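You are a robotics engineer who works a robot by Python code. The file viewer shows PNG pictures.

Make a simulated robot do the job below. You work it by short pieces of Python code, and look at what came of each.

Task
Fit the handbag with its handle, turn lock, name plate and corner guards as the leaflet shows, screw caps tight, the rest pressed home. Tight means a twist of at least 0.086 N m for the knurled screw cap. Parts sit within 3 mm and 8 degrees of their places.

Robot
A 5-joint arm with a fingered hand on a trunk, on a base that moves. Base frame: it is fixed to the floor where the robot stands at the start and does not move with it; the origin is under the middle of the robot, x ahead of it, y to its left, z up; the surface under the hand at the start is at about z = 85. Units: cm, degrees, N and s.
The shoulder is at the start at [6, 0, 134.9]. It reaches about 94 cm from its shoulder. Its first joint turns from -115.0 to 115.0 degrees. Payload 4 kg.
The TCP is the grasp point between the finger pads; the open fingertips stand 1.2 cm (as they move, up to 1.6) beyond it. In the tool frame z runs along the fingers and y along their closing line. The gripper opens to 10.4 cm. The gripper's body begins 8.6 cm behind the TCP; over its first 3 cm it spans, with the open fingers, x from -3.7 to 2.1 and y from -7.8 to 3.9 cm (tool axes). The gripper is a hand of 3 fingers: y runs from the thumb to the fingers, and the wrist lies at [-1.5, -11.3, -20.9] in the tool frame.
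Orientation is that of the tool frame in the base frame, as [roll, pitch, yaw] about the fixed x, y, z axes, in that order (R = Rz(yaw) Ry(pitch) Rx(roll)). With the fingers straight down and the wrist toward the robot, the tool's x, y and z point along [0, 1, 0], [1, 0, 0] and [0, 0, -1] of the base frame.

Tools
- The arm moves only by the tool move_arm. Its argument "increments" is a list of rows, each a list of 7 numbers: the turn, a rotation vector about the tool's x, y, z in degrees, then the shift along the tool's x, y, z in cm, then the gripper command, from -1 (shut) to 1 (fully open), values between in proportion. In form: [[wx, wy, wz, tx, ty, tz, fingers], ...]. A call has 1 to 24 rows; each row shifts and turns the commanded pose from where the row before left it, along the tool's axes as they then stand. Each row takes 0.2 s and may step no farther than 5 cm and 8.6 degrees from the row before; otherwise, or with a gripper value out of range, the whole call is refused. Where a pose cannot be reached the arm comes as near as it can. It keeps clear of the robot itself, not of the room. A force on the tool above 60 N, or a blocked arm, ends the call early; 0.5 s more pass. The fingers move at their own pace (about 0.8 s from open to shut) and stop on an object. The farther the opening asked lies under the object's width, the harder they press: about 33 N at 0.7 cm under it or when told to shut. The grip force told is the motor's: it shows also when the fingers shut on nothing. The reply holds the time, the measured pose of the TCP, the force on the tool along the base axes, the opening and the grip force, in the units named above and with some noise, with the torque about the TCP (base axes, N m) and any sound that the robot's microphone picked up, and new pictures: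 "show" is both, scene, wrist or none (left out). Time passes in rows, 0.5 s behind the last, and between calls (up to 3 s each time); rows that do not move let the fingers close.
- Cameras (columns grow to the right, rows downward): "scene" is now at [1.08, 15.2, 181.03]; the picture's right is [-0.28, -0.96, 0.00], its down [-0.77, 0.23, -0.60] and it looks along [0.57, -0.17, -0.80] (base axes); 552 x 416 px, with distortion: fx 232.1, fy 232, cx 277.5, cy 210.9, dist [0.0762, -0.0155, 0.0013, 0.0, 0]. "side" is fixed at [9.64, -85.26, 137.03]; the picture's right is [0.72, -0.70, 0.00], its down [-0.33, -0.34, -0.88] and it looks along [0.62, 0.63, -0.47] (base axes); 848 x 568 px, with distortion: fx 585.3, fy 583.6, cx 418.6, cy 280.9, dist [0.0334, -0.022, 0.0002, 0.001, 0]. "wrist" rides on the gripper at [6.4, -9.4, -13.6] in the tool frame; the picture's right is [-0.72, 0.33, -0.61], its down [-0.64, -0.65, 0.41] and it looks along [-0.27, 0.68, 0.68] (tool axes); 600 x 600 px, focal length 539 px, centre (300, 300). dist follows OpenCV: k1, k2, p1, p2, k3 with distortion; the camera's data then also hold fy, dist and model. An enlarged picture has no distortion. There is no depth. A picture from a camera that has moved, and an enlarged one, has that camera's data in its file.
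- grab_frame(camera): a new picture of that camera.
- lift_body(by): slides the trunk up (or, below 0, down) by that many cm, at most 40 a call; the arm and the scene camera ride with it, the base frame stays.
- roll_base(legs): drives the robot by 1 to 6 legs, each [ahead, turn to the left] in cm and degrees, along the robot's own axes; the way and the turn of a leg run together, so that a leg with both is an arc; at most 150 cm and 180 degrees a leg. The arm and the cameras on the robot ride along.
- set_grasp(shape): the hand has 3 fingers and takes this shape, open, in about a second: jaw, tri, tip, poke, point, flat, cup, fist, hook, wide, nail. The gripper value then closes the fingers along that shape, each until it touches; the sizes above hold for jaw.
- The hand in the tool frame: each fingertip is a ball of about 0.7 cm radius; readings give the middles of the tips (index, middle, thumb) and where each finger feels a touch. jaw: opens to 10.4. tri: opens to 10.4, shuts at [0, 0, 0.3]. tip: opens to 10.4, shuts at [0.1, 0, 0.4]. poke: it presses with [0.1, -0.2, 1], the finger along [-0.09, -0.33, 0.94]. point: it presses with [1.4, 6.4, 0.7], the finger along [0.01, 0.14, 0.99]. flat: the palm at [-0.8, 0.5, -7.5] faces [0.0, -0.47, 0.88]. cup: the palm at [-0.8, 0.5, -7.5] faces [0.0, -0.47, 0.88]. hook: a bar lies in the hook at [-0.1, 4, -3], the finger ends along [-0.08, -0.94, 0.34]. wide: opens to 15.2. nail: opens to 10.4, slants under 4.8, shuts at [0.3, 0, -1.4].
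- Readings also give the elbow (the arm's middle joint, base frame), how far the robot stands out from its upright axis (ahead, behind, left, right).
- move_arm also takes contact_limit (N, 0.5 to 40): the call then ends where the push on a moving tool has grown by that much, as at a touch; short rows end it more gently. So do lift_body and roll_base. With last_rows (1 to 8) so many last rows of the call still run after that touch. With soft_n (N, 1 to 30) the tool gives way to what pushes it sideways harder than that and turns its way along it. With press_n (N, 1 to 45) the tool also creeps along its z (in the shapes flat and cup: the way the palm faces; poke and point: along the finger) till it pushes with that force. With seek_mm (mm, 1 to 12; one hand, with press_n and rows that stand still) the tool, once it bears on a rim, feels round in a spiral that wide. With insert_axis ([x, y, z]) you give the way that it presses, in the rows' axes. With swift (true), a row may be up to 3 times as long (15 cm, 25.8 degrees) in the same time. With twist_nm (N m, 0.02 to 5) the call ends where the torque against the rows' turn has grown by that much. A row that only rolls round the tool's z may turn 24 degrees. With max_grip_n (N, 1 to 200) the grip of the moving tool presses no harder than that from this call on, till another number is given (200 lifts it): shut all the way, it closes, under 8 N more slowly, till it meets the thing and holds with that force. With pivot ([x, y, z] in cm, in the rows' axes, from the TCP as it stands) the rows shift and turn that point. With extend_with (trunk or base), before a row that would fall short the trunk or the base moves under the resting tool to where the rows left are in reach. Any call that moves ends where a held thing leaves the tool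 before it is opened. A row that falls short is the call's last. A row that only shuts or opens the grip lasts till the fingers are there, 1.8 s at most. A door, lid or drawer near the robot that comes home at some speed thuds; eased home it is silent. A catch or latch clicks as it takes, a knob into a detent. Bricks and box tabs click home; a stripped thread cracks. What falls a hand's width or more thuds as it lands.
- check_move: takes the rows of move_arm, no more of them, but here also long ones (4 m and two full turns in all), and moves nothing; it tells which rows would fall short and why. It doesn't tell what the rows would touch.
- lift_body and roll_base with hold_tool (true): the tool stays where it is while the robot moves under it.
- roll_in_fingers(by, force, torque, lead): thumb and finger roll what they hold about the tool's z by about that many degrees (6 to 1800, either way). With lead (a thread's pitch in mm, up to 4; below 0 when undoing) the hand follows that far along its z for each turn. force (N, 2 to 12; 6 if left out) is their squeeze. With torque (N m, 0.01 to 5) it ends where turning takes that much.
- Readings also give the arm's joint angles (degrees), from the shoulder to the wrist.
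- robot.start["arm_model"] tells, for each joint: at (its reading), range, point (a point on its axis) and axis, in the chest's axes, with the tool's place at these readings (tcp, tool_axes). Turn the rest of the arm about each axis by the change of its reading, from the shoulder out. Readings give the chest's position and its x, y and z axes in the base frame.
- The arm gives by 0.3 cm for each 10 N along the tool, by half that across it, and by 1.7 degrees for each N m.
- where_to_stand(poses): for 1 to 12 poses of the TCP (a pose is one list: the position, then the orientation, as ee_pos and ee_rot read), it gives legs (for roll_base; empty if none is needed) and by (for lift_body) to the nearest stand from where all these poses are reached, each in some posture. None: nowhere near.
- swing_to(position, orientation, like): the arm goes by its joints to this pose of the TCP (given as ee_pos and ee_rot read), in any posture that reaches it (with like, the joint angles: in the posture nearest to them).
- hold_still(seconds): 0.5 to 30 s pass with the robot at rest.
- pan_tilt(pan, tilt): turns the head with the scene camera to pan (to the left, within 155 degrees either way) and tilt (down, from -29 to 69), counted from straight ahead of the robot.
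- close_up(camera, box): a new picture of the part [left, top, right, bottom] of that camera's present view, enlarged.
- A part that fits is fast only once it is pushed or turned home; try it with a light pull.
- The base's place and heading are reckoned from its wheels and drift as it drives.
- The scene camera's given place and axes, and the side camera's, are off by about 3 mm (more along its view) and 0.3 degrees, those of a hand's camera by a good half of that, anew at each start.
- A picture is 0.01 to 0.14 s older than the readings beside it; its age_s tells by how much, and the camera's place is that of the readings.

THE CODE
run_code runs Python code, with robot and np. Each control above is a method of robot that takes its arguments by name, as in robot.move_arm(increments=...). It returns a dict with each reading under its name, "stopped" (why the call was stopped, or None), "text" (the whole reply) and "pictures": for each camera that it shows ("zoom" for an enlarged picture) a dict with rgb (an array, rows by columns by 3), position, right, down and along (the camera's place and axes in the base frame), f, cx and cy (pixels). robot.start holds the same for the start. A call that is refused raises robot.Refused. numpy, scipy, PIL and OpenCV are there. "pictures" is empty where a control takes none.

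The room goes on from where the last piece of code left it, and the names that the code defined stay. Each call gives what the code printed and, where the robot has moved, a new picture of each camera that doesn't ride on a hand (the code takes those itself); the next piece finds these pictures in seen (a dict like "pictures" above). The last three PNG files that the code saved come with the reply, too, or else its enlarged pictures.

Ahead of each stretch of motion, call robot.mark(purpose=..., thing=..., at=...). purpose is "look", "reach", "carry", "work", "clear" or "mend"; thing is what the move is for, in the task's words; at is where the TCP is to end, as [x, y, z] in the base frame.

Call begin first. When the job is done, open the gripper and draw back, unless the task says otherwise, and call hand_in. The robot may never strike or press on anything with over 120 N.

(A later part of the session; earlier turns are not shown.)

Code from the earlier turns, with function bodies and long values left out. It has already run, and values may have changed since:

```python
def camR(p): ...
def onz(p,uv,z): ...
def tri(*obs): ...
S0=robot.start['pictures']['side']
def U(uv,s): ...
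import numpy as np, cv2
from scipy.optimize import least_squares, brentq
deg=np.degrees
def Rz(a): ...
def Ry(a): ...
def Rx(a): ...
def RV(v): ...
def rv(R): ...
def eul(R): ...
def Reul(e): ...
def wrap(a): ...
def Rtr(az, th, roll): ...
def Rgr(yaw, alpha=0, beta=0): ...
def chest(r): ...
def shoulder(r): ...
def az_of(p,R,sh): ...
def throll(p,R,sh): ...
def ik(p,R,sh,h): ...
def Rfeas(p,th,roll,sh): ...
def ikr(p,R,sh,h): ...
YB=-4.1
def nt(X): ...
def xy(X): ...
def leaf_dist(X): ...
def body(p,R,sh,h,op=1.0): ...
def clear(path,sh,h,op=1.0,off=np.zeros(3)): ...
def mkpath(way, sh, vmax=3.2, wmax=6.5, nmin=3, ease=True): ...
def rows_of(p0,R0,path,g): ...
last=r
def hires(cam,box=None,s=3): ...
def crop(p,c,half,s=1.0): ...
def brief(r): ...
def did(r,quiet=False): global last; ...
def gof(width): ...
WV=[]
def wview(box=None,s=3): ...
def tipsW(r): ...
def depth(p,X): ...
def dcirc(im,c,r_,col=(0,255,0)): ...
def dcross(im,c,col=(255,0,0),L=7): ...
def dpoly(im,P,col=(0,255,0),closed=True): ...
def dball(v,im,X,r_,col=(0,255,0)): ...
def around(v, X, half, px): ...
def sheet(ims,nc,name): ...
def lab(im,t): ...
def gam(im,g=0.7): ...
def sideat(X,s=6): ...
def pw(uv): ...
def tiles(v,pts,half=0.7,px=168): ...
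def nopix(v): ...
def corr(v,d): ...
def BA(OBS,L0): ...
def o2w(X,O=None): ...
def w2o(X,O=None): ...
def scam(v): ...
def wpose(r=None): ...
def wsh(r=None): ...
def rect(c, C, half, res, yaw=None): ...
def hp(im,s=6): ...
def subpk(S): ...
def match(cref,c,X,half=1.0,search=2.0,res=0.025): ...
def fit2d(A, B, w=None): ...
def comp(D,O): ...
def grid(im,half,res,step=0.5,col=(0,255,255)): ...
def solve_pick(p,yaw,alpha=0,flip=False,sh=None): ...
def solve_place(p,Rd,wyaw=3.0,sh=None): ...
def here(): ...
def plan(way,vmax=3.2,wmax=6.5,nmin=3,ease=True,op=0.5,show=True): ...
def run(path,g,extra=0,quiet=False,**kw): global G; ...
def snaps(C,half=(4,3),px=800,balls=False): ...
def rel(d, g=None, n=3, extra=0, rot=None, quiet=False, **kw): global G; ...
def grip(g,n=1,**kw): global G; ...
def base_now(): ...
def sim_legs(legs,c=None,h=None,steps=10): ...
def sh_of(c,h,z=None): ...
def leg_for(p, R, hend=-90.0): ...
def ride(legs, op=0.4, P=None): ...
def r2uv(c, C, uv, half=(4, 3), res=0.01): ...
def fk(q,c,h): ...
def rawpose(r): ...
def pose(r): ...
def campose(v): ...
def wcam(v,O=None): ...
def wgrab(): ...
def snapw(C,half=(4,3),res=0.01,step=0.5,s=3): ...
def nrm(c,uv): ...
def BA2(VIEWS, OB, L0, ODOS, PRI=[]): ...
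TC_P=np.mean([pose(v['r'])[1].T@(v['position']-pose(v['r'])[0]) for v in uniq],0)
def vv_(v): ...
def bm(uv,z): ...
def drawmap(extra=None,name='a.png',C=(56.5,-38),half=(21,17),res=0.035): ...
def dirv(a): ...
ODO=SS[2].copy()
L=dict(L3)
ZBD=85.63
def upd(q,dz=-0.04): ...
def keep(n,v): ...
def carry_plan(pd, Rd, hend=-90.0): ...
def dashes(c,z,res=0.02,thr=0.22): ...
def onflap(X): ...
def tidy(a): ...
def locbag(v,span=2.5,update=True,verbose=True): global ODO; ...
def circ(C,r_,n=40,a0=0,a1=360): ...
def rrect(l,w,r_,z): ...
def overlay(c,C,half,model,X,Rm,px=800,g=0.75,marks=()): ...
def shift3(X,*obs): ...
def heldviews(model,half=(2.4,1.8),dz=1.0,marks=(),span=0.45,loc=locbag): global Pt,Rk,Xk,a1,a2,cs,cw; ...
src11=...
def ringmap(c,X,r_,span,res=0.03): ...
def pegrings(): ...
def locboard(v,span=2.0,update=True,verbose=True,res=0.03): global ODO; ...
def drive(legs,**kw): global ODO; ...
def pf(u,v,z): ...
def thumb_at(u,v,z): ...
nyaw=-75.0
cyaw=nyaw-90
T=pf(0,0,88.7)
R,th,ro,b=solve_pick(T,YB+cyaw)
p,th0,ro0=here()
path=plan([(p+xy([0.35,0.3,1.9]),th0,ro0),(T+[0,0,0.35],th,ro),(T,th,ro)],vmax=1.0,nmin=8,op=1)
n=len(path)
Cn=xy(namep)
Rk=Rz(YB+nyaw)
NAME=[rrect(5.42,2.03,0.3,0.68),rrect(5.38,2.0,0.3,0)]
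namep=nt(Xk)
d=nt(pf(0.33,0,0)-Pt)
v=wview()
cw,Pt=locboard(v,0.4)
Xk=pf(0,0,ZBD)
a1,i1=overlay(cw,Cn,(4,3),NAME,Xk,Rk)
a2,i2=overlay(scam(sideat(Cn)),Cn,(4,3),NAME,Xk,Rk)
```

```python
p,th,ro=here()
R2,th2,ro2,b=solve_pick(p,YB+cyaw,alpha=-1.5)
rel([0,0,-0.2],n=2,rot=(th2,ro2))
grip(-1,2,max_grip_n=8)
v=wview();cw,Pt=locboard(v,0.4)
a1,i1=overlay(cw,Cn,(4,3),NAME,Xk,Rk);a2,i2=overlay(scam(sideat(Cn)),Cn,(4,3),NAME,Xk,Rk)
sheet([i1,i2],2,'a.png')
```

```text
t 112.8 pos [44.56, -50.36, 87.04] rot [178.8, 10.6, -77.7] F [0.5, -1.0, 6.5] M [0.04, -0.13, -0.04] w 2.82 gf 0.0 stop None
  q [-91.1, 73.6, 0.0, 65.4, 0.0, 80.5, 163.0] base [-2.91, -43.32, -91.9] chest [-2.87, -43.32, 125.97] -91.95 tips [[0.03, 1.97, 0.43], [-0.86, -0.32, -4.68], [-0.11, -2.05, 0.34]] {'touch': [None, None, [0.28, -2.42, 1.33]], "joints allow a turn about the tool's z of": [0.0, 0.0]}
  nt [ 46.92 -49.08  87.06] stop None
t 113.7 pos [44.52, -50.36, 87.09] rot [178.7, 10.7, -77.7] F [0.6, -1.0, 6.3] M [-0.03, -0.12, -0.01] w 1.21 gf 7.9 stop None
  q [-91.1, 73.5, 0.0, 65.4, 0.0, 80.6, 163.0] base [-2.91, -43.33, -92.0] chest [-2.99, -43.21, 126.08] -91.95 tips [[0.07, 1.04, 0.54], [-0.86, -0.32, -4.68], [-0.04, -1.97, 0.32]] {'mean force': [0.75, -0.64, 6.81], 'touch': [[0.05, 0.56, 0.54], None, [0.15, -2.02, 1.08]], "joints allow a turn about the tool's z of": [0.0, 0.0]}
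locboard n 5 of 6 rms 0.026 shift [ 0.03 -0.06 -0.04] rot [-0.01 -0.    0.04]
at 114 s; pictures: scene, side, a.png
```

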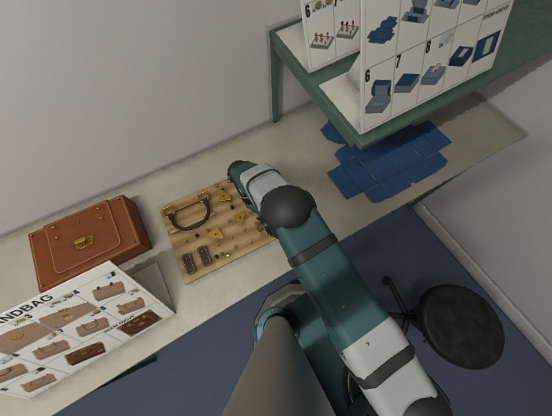

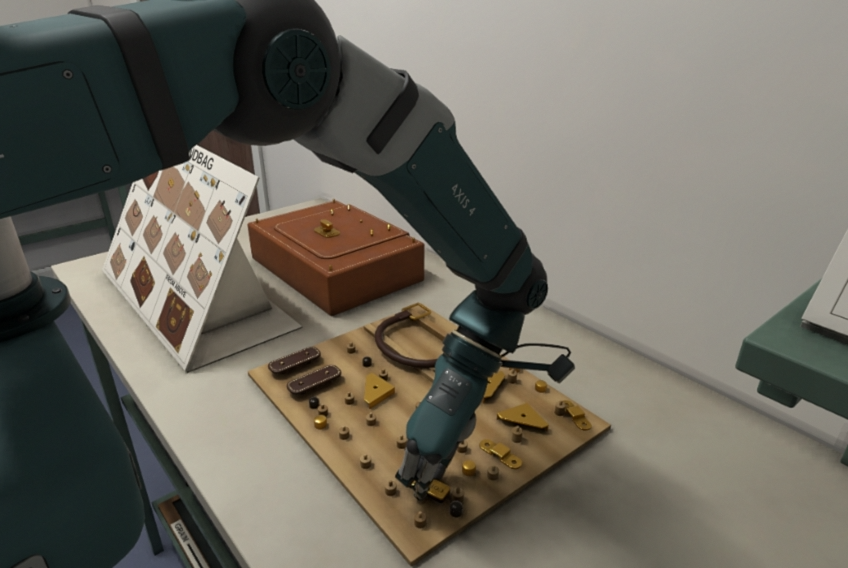

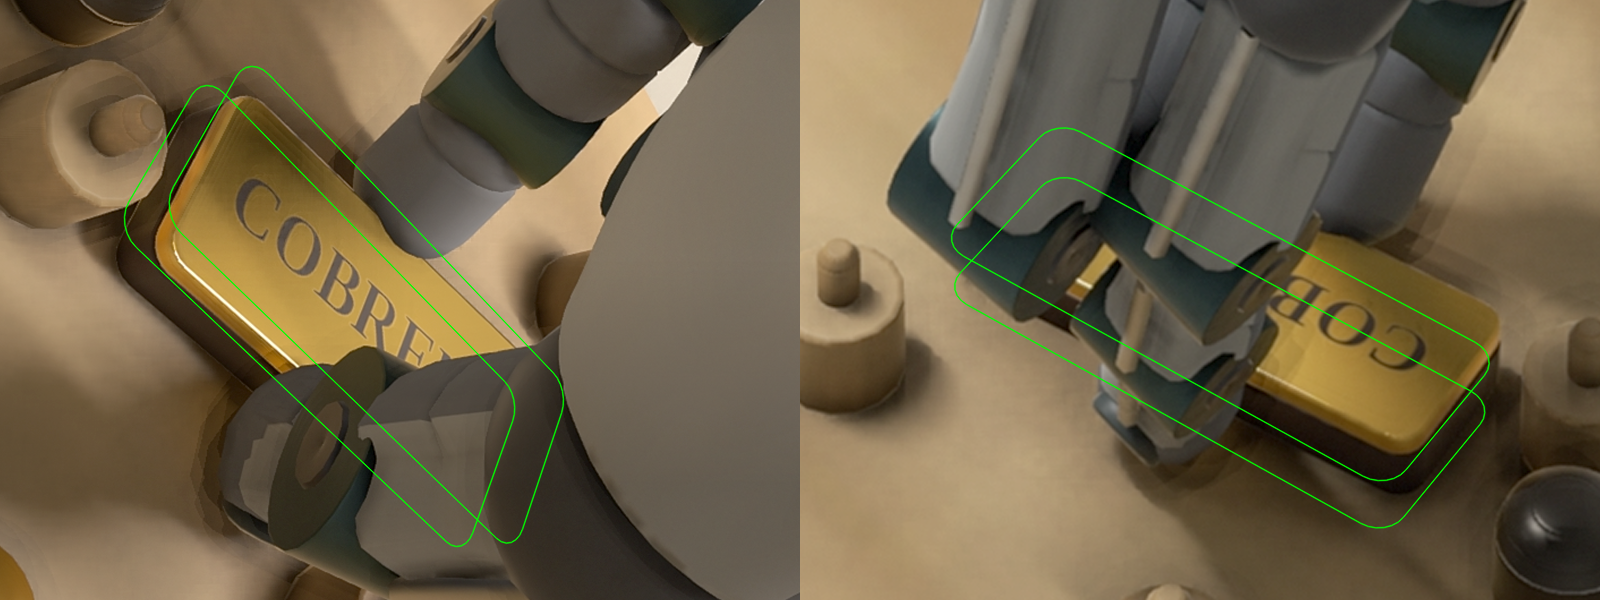

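```python
robot.mark(purpose='carry',thing='name plate',at=[76.4,-0.3,94.9])
rel([0,0,0.6],n=3,quiet=True)
rel([0,0,2.0],n=4,extra=1)
v=wview();cw,Pt=locboard(v,0.4)
Xk=pf(0,0.1,ZBD)+[0,0,Pt[2]-87.07]
a1,i1=overlay(cw,Xk,(4,3),NAME,Xk,Rk);a2,i2=overlay(scam(sideat(Xk)),Xk,(4,3),NAME,Xk,Rk)
sheet([i1,i2],2,'a.png')
```

```text
nt [ 46.88 -48.97  87.66] stop None
t 115.8 pos [44.58, -50.34, 88.14] rot [178.5, 10.7, -77.6] F [-0.3, 0.1, -0.1] M [-0.01, 0.02, 0.01] w 0.0 gf 2.1 stop stopped in row 3: the held thing left the tool; the commanded pose is now the measured one
  q [-91.2, 72.3, 0.0, 66.1, 0.0, 81.3, 163.1] base [-2.91, -43.32, -91.9] chest [-2.8, -43.34, 126.03] -91.95 tips [[0.2, 0.5, 0.34], [-0.83, -0.45, -4.68], [0.07, -0.9, 0.35]] {"joints allow a turn about the tool's z of": [0.0, 0.0], 'stopped in row 3': 'the held thing left the tool; the commanded pose is now the measured one'}
  nt [ 47.01 -49.09  88.18] stop stopped in row 3: the held thing left the tool; the commanded pose is 
locboard n 5 of 6 rms 0.018 shift [-0.06  0.02 -0.07] rot [-0.01  0.   -0.07]
at 116 s; pictures: scene, side, a.png
```

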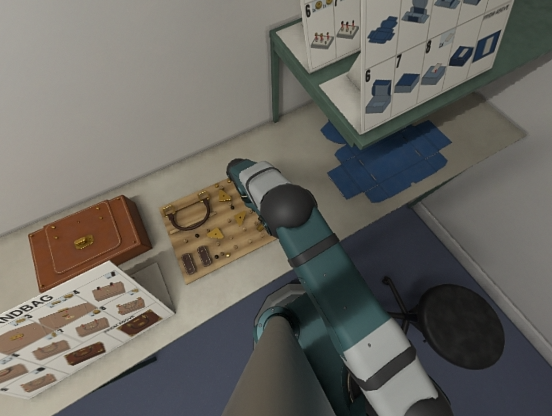

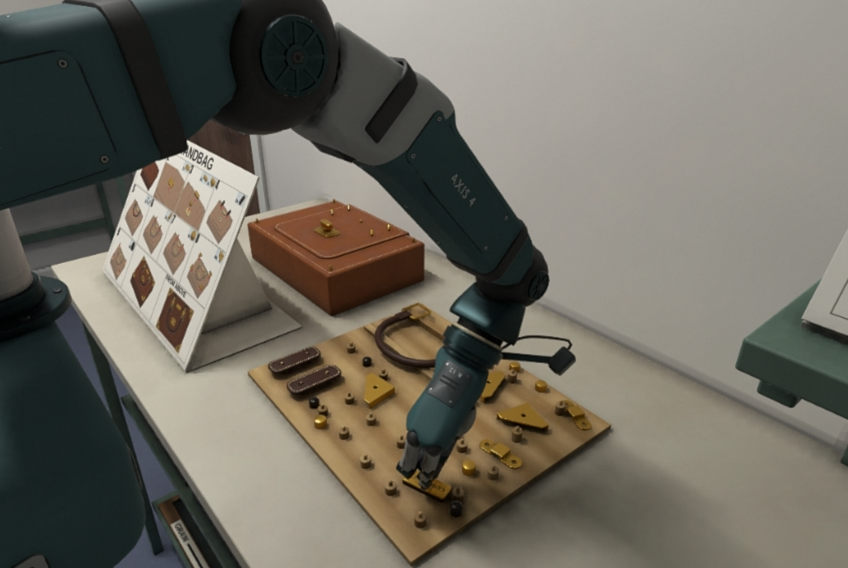

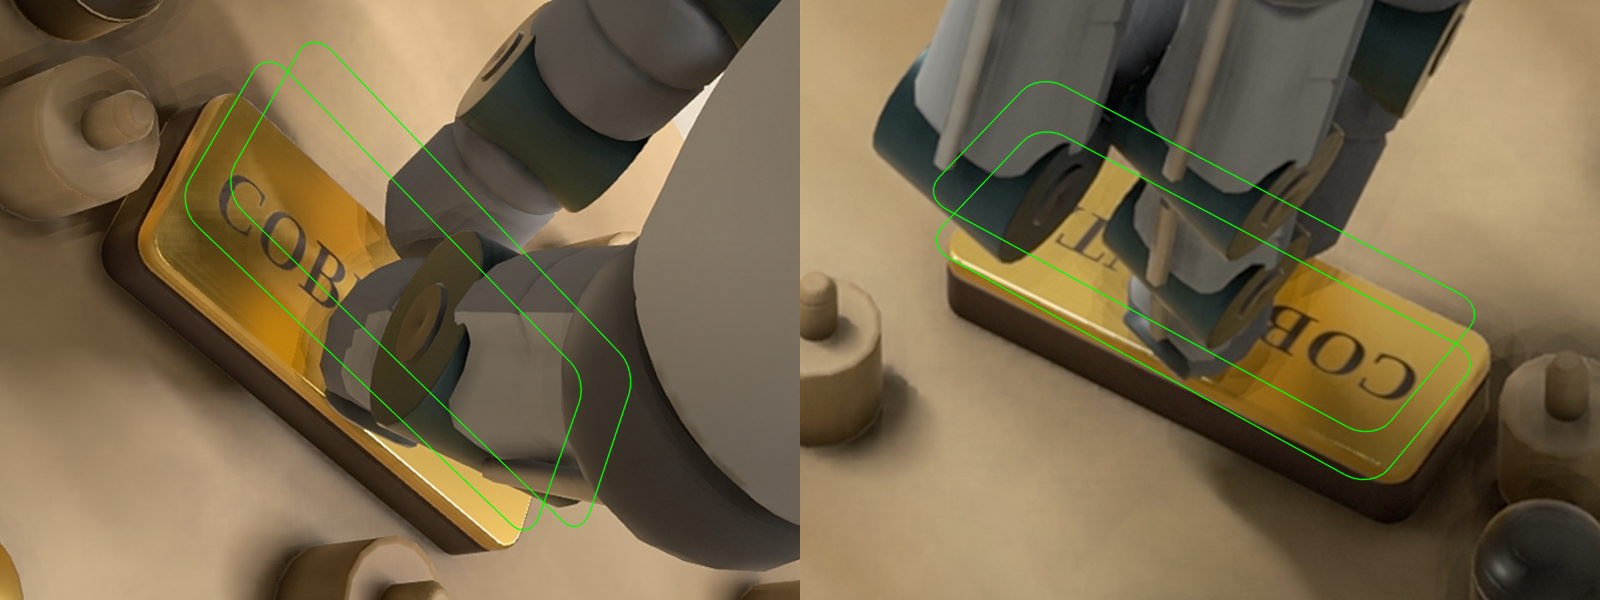

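```python
robot.mark(purpose='mend',thing='name plate',at=pf(0,0,90.3).round(1).tolist())
p,th,ro=here();R2,th2,ro2,b=solve_pick(p,YB+cyaw)
rel([0,0,2.0],n=3,g=[-0.8,-0.5,-0.2],rot=(th2,ro2),quiet=True)
did(robot.set_grasp(shape='nail'));G=1
v=wview();cw,Pt=locboard(v,0.4)
i1=grid(rect(cw,xy(namep),(4,3),0.01),(4,3),0.01)
rel([0,0,-0.5],n=4,g=gof(3.0),extra=1)
P=wpose()[0]
c2,i2=snaps(P-[0,0,0.5],half=(6,4.5),balls=True)
v=wview();c=wcam(v);cc=around(c,P,(5.3,4),800);i3=gam(cc['rgb'])
for X in o2w(tipsW(last)): dball(cc,i3,X,0.7)
sheet([i1,i2,i3],2,'a.png')
```

```text
nt [ 46.84 -49.14  90.29] stop None
t 117.8 pos [44.45, -50.44, 90.17] rot [179.7, 10.7, -77.3] F [0.3, 0.1, 0.5] M [0.0, 0.06, 0.0] w 9.96 gf 0.0 stop None
  q [-91.1, 68.5, 0.0, 69.8, 0.0, 80.4, 162.9] base [-2.91, -43.32, -91.9] chest [-2.83, -43.33, 126.03] -91.95 tips [[-0.02, 5.48, 0.27], [-0.83, -0.45, -4.68], [0.04, -5.91, 0.25]] {}
locboard n 5 of 5 rms 0.039 shift [ 0.07  0.08 -0.02] rot [0.02 0.   0.4 ]
t 119.3 pos [44.47, -50.28, 89.61] rot [179.7, 10.6, -77.3] F [0.1, -0.6, 0.3] M [-0.06, 0.02, -0.01] w 3.45 gf 0.1 stop None
  q [-91.2, 69.1, 0.0, 69.4, 0.0, 80.1, 162.9] base [-2.91, -43.32, -91.9] chest [-2.83, -43.33, 126.03] -91.95 tips [[0.22, 2.25, -1.39], [-0.9, -0.42, -4.7], [0.07, -2.66, -1.47]] {"joints allow a turn about the tool's z of": [0.0, 0.0]}
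  nt [ 46.91 -48.95  89.7 ] stop None
at 119 s; pictures: scene, side, a.png
```

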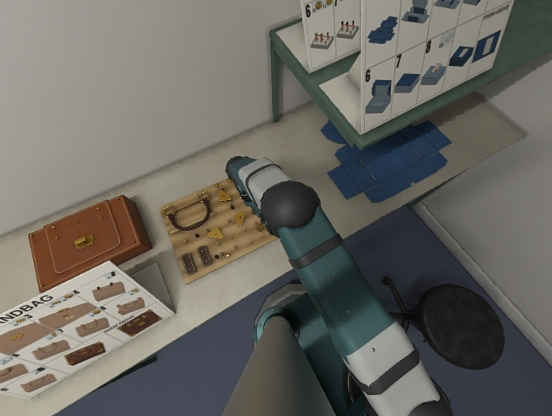

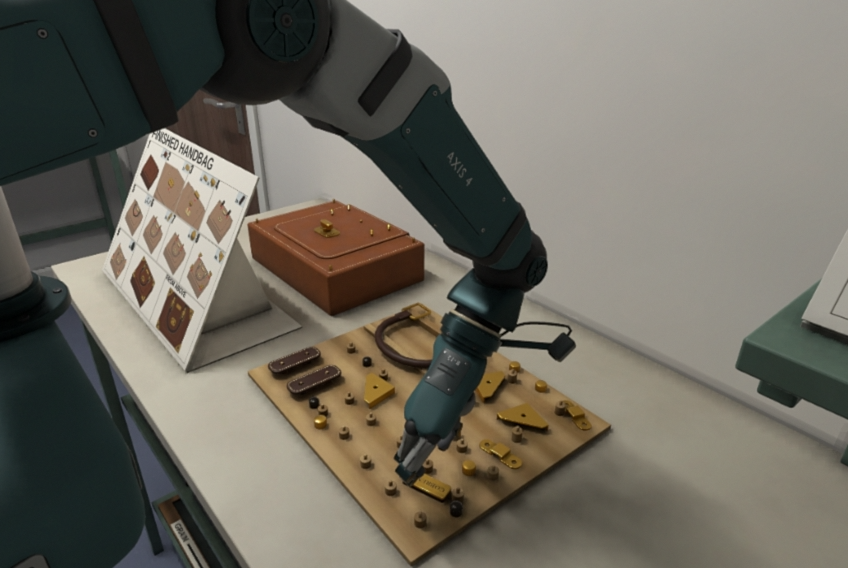

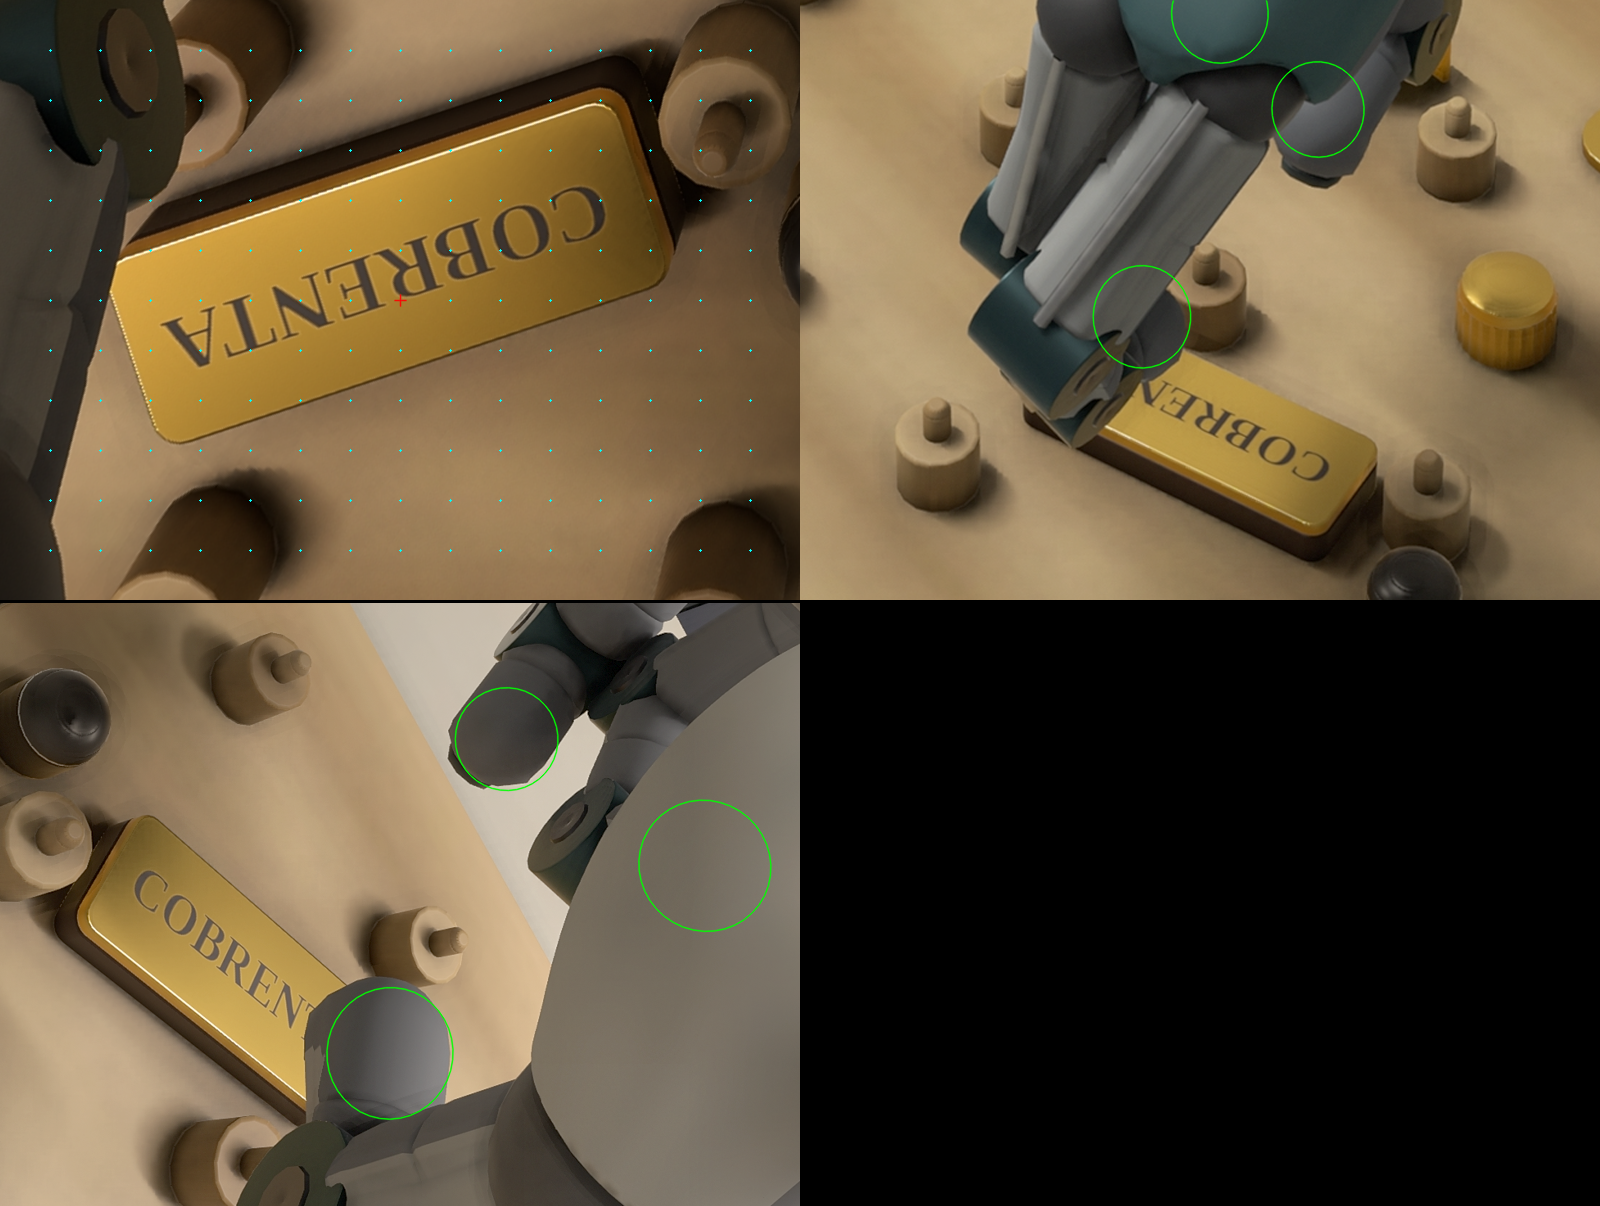

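```python
namep=namep+[0.32,0.09,0];nyaw=-71.4;cyaw=nyaw-90;Cn=xy(namep)
NAIL=np.array([0.15,-0.18,-0.5])
R,th,ro,b=solve_pick(pf(0.25,0,85.2),YB+cyaw);print(th,ro,b)
T=pf(0.25,0,ZBD)-R@NAIL;R,th,ro,b=solve_pick(T,YB+cyaw)
run(plan([(T+[0,0,2.4],th,ro),(T+[0,0,0.5],th,ro)],vmax=0.6,nmin=8),gof(2.7),contact_limit=3)
if not last['stopped']: rel([0,0,-0.9],n=6,contact_limit=2.5)
v=wview();cw,Pt=locboard(v,0.4);Xk=pf(0,0,ZBD);Rk=Rz(YB+nyaw)
a1,i1=overlay(cw,Cn,(5,3.75),NAME,Xk,Rk);a2,i2=overlay(scam(sideat(Cn)),Cn,(5,3.75),NAME,Xk,Rk)
sheet([i1,i2],2,'a.png')
```

```text
-39.02617149934977 158.3860244746458 13.411774293782189
rows 8 clear {'fore': 33.8, 'upper': 40.9, 'hand': 35.9, 'cam': 42.7, 'tip': 38.8, 'fing': 38.9} qmin [-91.  69.  65.  79. 159.  61.] qmax [-91.2  74.8  69.2  80.2 162.2  62.6]
t 121.4 pos [44.6, -50.0, 85.69] rot [-179.8, 13.2, -73.9] F [0.2, 0.4, -0.1] M [-0.03, -0.01, 0.02] w 2.8 gf 0.0 stop None
  q [-91.0, 75.0, 0.0, 65.0, 0.0, 78.8, 158.5] base [-2.91, -43.32, -91.9] chest [-2.83, -43.33, 126.03] -91.95 tips [[0.19, 2.09, -1.37], [-0.8, -0.36, -4.69], [0.21, -2.21, -1.51]] {"joints allow a turn about the tool's z of": [0.0, 0.0]}
  nt [ 46.97 -48.75  85.7 ] err [ 0.06 -0.01  0.02] rot err [ 0.11 -0.18  0.01]
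t 122.9 pos [44.64, -50.22, 85.25] rot [-180.0, 13.2, -73.8] F [0.2, -0.1, 1.5] M [-0.01, 0.05, -0.03] w 2.77 gf 0.0 stop stopped in row 5: the force on the tool changed by as much as was asked; the commanded pose now lies on the row's line, as far along as the tool got
  q [-91.1, 75.6, 0.0, 64.3, 0.0, 78.9, 158.6] base [-2.91, -43.32, -91.9] chest [-2.94, -43.23, 125.92] -91.95 tips [[0.19, 2.09, -1.37], [-0.8, -0.36, -4.69], [0.21, -2.21, -1.51]] {'touch': [[0.6, 1.59, -0.69], None, None], "joints allow a turn about the tool's z of": [0.0, 0.0], 'stopped in row 5': "the force on the tool changed by as much as was asked; the commanded pose now lies on the row's line, as far along as the tool got"}
  nt [ 46.99 -48.77  85.27] stop stopped in row 5: the force on the tool changed by as much as was aske
locboard n 3 of 6 rms 0.013 shift [-0.01 -0.05  0.  ] rot [ 0.    0.   -0.49]
at 123 s; pictures: scene, side, a.png
```

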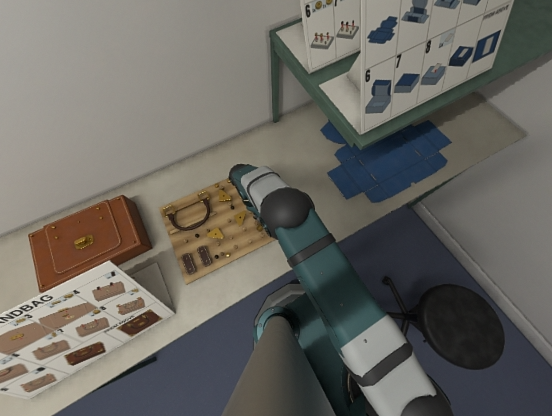

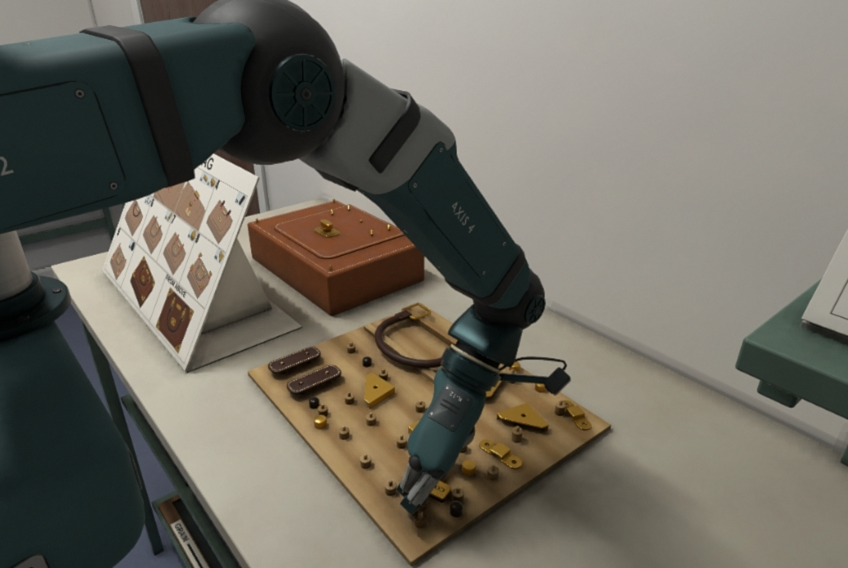

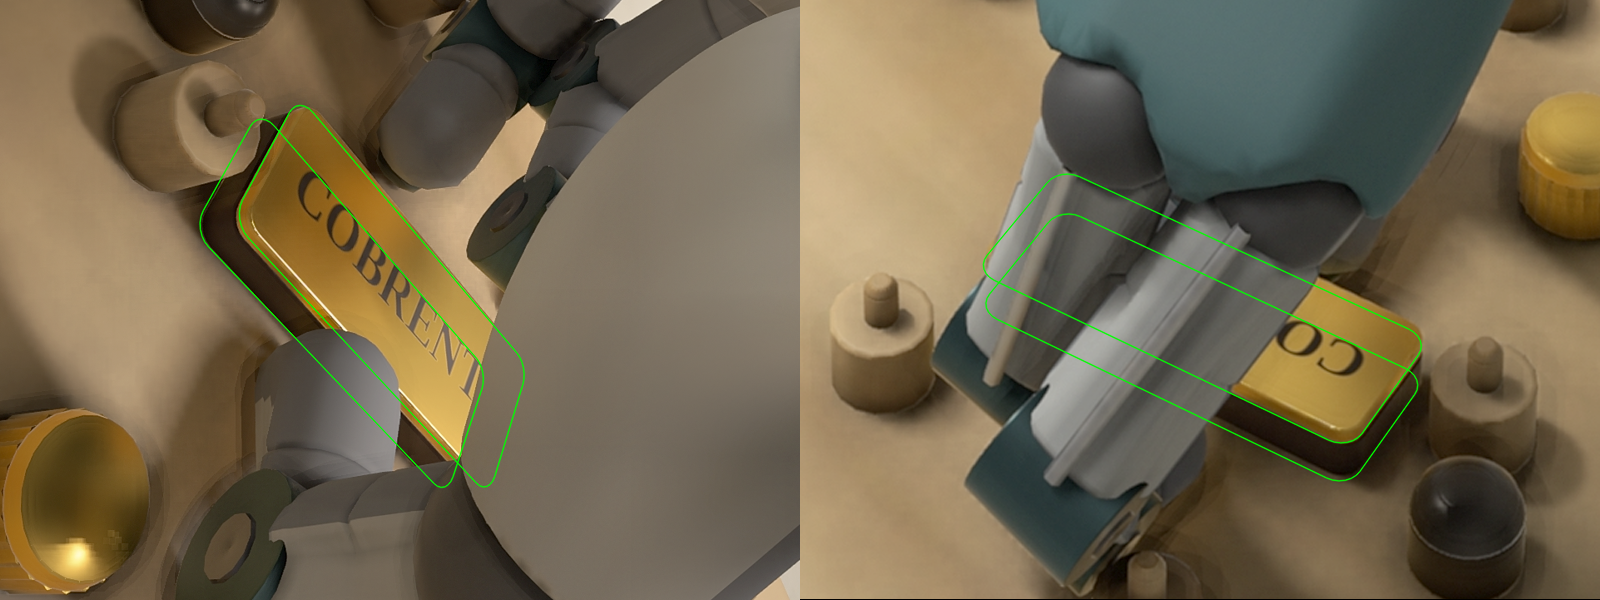

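```python
grip(-1,2,max_grip_n=5,press_n=3)
v=wview();cw,Pt=locboard(v,0.4)
a1,i1=overlay(cw,Cn,(5,3.75),NAME,Xk,Rk);a2,i2=overlay(scam(sideat(Cn)),Cn,(5,3.75),NAME,Xk,Rk)
sheet([i1,i2],2,'a.png')
```

```text
t 124.7 pos [44.6, -50.15, 85.28] rot [-179.9, 13.2, -73.8] F [0.6, 0.3, 4.1] M [-0.03, 0.0, 0.02] w 1.58 gf 4.8 stop None
  q [-91.1, 75.7, 0.0, 64.1, 0.0, 79.0, 158.6] base [-2.91, -43.32, -91.9] chest [-2.94, -43.22, 125.92] -91.95 tips [[0.26, 1.36, -1.37], [-0.79, -0.3, -5.58], [0.31, -1.73, -1.43]] {'mean force': [0.17, -0.94, 4.0], 'touch': [[0.27, 1.0, -1.04], None, [0.12, -1.05, -1.22]], "joints allow a turn about the tool's z of": [0.0, 0.0]}
locboard n 3 of 6 rms 0.015 shift [ 0.06 -0.02 -0.01] rot [ 0.   -0.   -0.13]
at 125 s; pictures: scene, side, a.png
```

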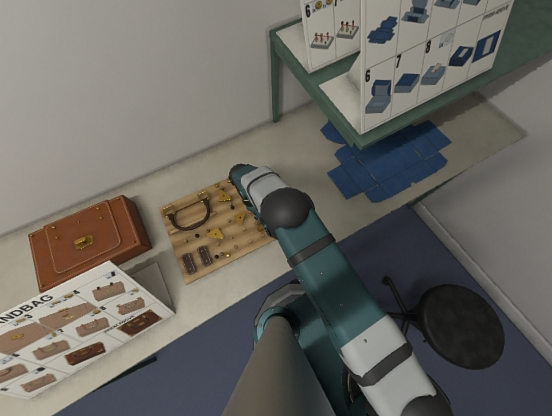

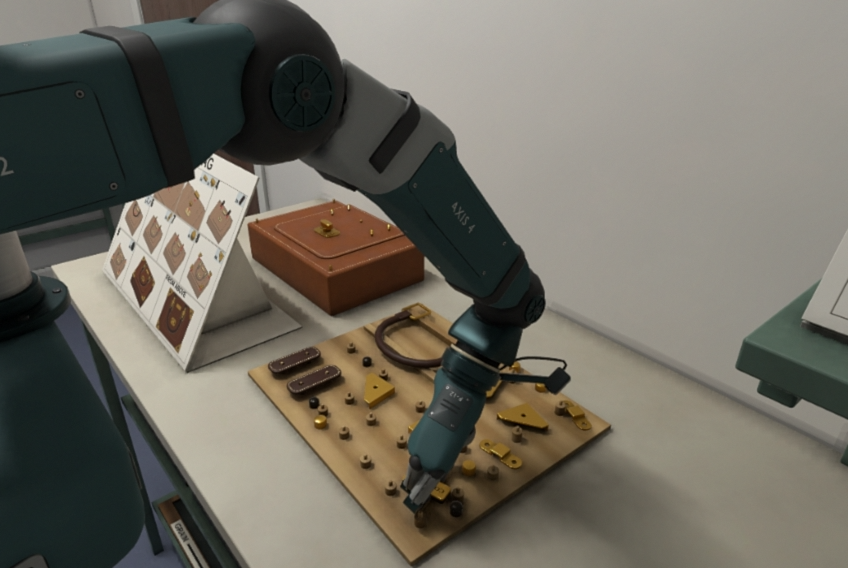

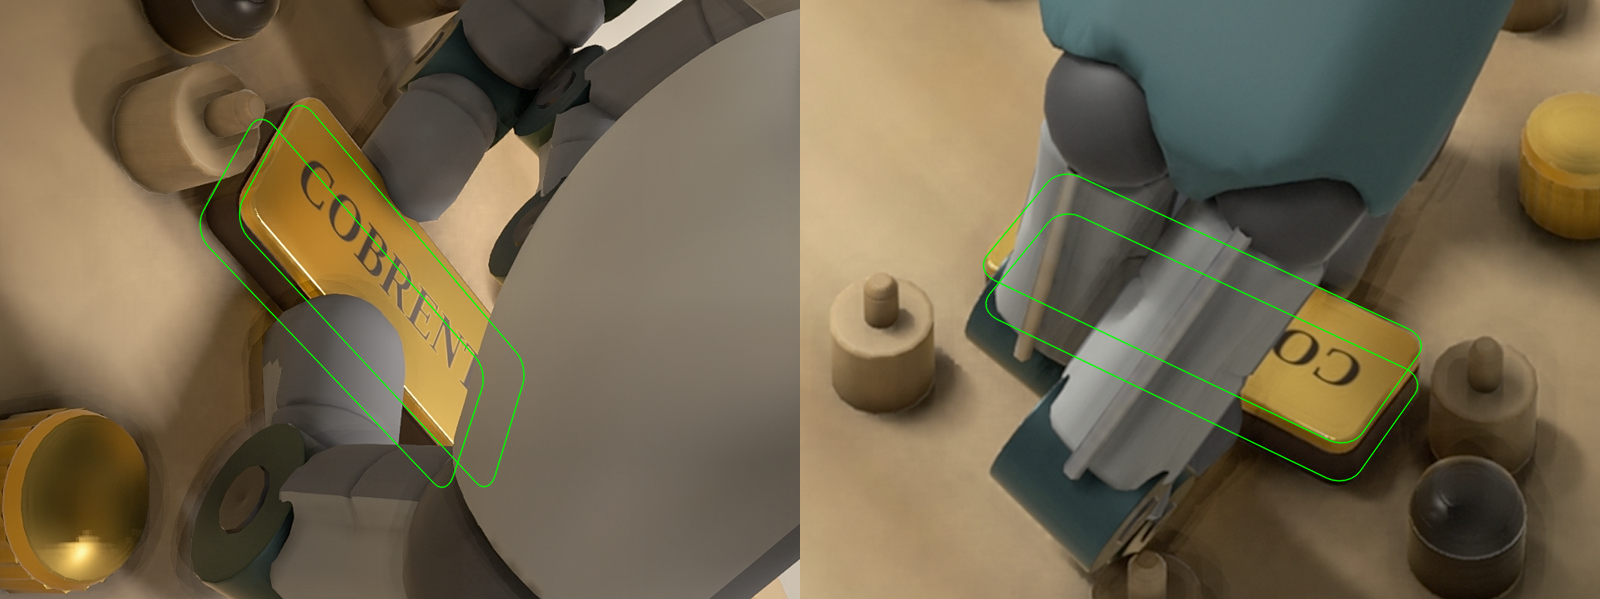

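```python
Pg=Pt.copy();Xg=shift3(Xk+[0,0,0.68],(a1,(5,-8)),(a2,(-4,9)))-[0,0,0.68]
robot.mark(purpose='carry',thing='name plate',at=[76.4,-0.3,93.2])
rel([0,0,3.2],n=5,extra=1)
v=wview();cw,Pt=locboard(v,0.4);Xk=Xg+(Pt-Pg)-[0,0,0.03]
a1,i1=overlay(cw,Xk,(4,3),NAME,Xk,Rk);a2,i2=overlay(scam(sideat(Xk)),Xk,(4,3),NAME,Xk,Rk)
sheet([i1,i2],2,'a.png')
```

```text
shift [-0.13 -0.05  0.  ] res [0.02 0.02]
t 126.1 pos [44.62, -50.06, 88.3] rot [-179.9, 13.2, -73.8] F [-0.1, 0.2, -0.5] M [0.02, 0.03, 0.02] w 1.59 gf 2.8 stop None
  q [-91.1, 71.2, 0.0, 67.7, 0.0, 79.9, 158.6] base [-2.91, -43.32, -91.9] chest [-2.93, -43.23, 125.92] -91.95 tips [[0.26, 1.36, -1.37], [-0.84, -0.27, -5.44], [0.31, -1.73, -1.43]] {'touch': [[0.31, 0.85, -1.31], None, [0.17, -1.08, -1.19]], "joints allow a turn about the tool's z of": [0.0, 0.0]}
  nt [ 47.   -48.76  88.31] stop None
locboard n 4 of 6 rms 0.101 shift [-0.08 -0.17  0.01] rot [0.01 0.01 0.91]
at 126 s; pictures: scene, side, a.png
```

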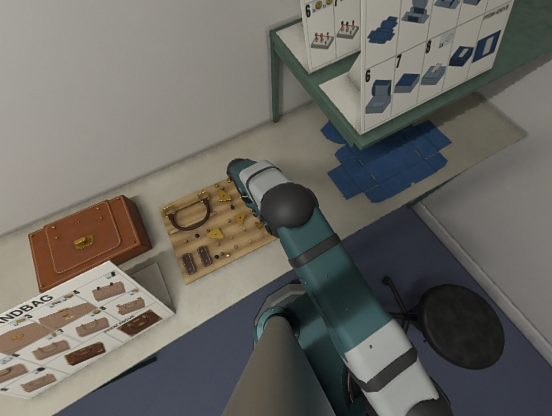

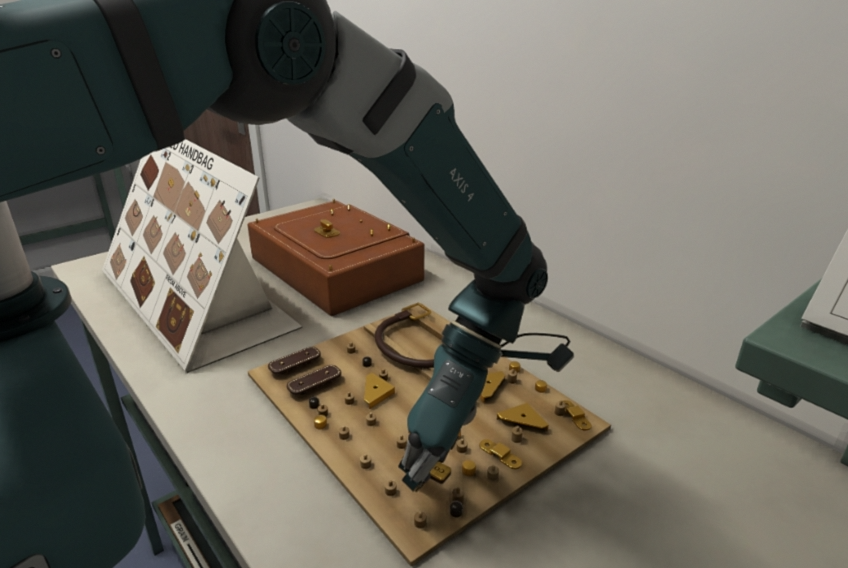

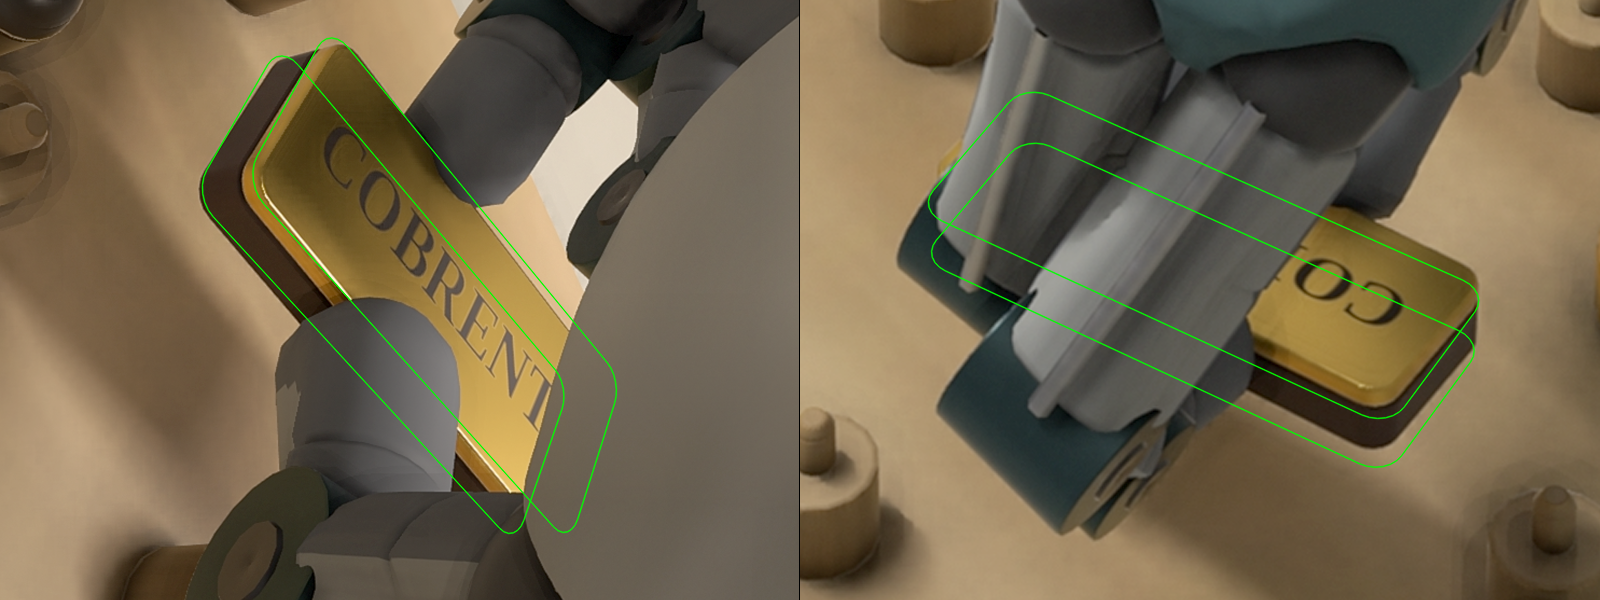

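```python
src12=src11.replace("    if update: ODO=comp(np.r_[(P0+x[:3]-Rz(x[5])@P0)[:2],x[5]],ODO)","    if update and np.sqrt(np.mean(s.fun[:-6]**2))<1.0: ODO=comp(np.r_[(P0+x[:3]-Rz(x[5])@P0)[:2],x[5]],ODO)\n    elif update: print('  fit rejected');return c,P0").replace("x[5]/0.5","x[5]/(0.5 if span>0.5 else 0.12)")
exec(src12);open('kin11.py','w').write(src12)
locboard(WV[-2],1.0);locboard(WV[-2],1.0)
print(ODO,base_now())
sc=robot.grab_frame(camera='scene')['pictures']['scene'];scw=dict(sc);scw['position']=o2w(sc['position']);scw['right'],scw['down'],scw['along']=camR(sc)@Rz(ODO[2]).T
print('shelf corner',nt(tri((scw,(357,139)),(scam(S0),(743,338)))[0]),tri((scw,(357,139)),(scam(S0),(743,338)))[1],'leg foot',nt(onz(scw,(275,122),85)))
p,R=wpose()
kin=R.T@(Xk-Pt+xy([0.03,-0.03,0.1]));Rin=R.T@Rk
Rd=Rz(161.1)@R
c0,h0=base_now()
def ev(x):
    legs=[[x[0]/2,x[1]],[x[0]/2,-90-h0-x[1]]];return legs,sim_legs(legs)[-1]
x=least_squares(lambda x:ev(x)[1][0]-[0.4,26.2],[-70,-3]).x;legs,(c1,h1)=ev(x);sh1=sh_of(c1,h1)
pd=L['name']+[0,0,4.5]-Rd@kin
R2,th2,ro2,e=solve_place(pd,Rd,wyaw=5,sh=sh1);print(legs,'tilt left',e,ikr(pd,R2,sh1,h1+YB)['q'],ikr(pd-[0,0,5],R2,sh1,h1+YB)['D'],clear([(pd-[0,0,5],R2)],sh1,h1+YB,0.2))
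M=Rz(h0-h1);pp=xy(np.r_[c0,0])+M@(pd-xy(np.r_[c1,0]));print(nt(pp))
_,th,ro=here()
path=plan([(p+xy([1,0,3.5]),th,ro),(xy([58,-51,98]),0,(ro+ro2)/2),(xy([70,-57,99]),th2*0.92,ro2+8),(pp,th2,ro2)],vmax=3,wmax=6.3,op=0.1)
print('part tilt',[int(deg(np.arccos((M_@Rin)[2,2]))) for _,M_ in path]);print('cam t',min(nt(q+M_@TC_P)[1] for q,M_ in path));ride(legs,0.1,path[-1])
```

```text
locboard n 3 of 6 rms 0.018 shift [ 0.07  0.16 -0.01] rot [ 0.    0.   -0.76]
locboard n 3 of 6 rms 0.015 shift [ 0.01  0.01 -0.01] rot [ 0.   -0.   -0.14]
[ 0.72 -0.29 -2.17] (array([ -0.73, -43.54]), np.float64(-90.01921886768129))
shelf corner [ 44.07 -76.26 121.5 ] [0.6111357414115143, 0.6111357414115545] leg foot [ 88.35 -77.69  85.  ]
[[np.float64(-34.876540271015365), np.float64(-1.826756214775855)], [np.float64(-34.876540271015365), np.float64(1.845975082457144)]] tilt left [ 4.5  -1.14  0.14] [-78.17  70.6   49.73  21.26 -13.96] 66.83873661568063 {'fore': 3.3, 'upper': 18.0, 'hand': 11.4, 'cam': 15.6, 'tip': 30.5, 'fing': 25.8}
[ 75.12 -64.83  97.89]
rows 38 clear {'fore': 34.1, 'upper': 42.3, 'hand': 36.1, 'cam': 37.0, 'tip': 38.4, 'fing': 38.8} qmin [-91.  54.  50.  15. -14.  58.] qmax [-78.2  70.6  78.8  85.5 158.6  66.1]
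part tilt [0, 0, 0, 1, 3, 6, 9, 12, 16, 20, 24, 27, 30, 33, 35, 36, 38, 38, 38, 38, 38, 37, 36, 34, 32, 30, 27, 24, 22, 19, 16, 13, 11, 9, 7, 6, 5, 4]
cam t -56.41731053947938
legs [[-34.9, -1.8], [-34.9, 1.8]] end base [ 0.4 26.2] -90.0 tcp [76.25  4.94 97.89] clear {'fore': 7.2, 'upper': 21.3, 'hand': 12.4, 'cam': 14.1, 'tip': 28.2, 'fing': 23.4}
at 126 s; pictures: none, as the robot has not moved
```

```python
r=run(path,-1)
if not r['stopped'] and r['gripper_width']>1.2:
    drive(legs)
    heldviews(NAME,half=(4,3),dz=0.3,span=2.5)
```

```text
t 134.7 pos [72.14, -67.13, 98.06] rot [179.3, 8.7, 87.5] F [0.3, 0.2, -1.2] M [-0.01, -0.04, -0.02] w 1.59 gf 2.6 stop None
  q [-78.2, 70.5, 0.0, 50.3, 0.0, 20.7, -14.1] base [-2.91, -43.32, -91.9] chest [-2.9, -43.24, 125.92] -91.95 tips [[0.26, 1.36, -1.37], [-0.84, -0.27, -5.44], [0.31, -1.73, -1.43]] {'touch': [[0.25, 0.88, -1.31], None, [0.31, -1.04, -1.17]], "joints allow a turn about the tool's z of": [0.0, 0.0]}
  nt [ 75.09 -64.85  98.04] err [-0.02 -0.02  0.14] rot err [-0.1  -0.05  0.2 ]
t 138.8 pos [74.94, 1.32, 98.06] rot [179.2, 8.7, 88.2] F [0.4, -0.1, -0.8] M [0.01, -0.03, 0.02] w 1.59 gf 2.8 stop None
  q [-78.1, 70.4, 0.0, 50.5, 0.0, 20.4, -14.1] base [0.02, 24.22, -91.3] chest [-0.39, 24.13, 125.88] -91.16 tips [[0.26, 1.36, -1.37], [-0.84, -0.27, -5.44], [0.31, -1.73, -1.43]] {'touch': [[0.32, 0.91, -1.27], None, [0.32, -1.08, -1.29]]}
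  base [-0.45 25.55] -89.21711874313397 tcp [75.62  5.27 98.04]
locbag n 38 of 52 rms 0.012 shift [-0.04 -1.05  0.08] rot [ 0.01 -0.01 -0.02]
part at [75.61  4.14 98.55] [-1.02 -4.46 90.76]
at 139 s; pictures: scene, side, a.png
```

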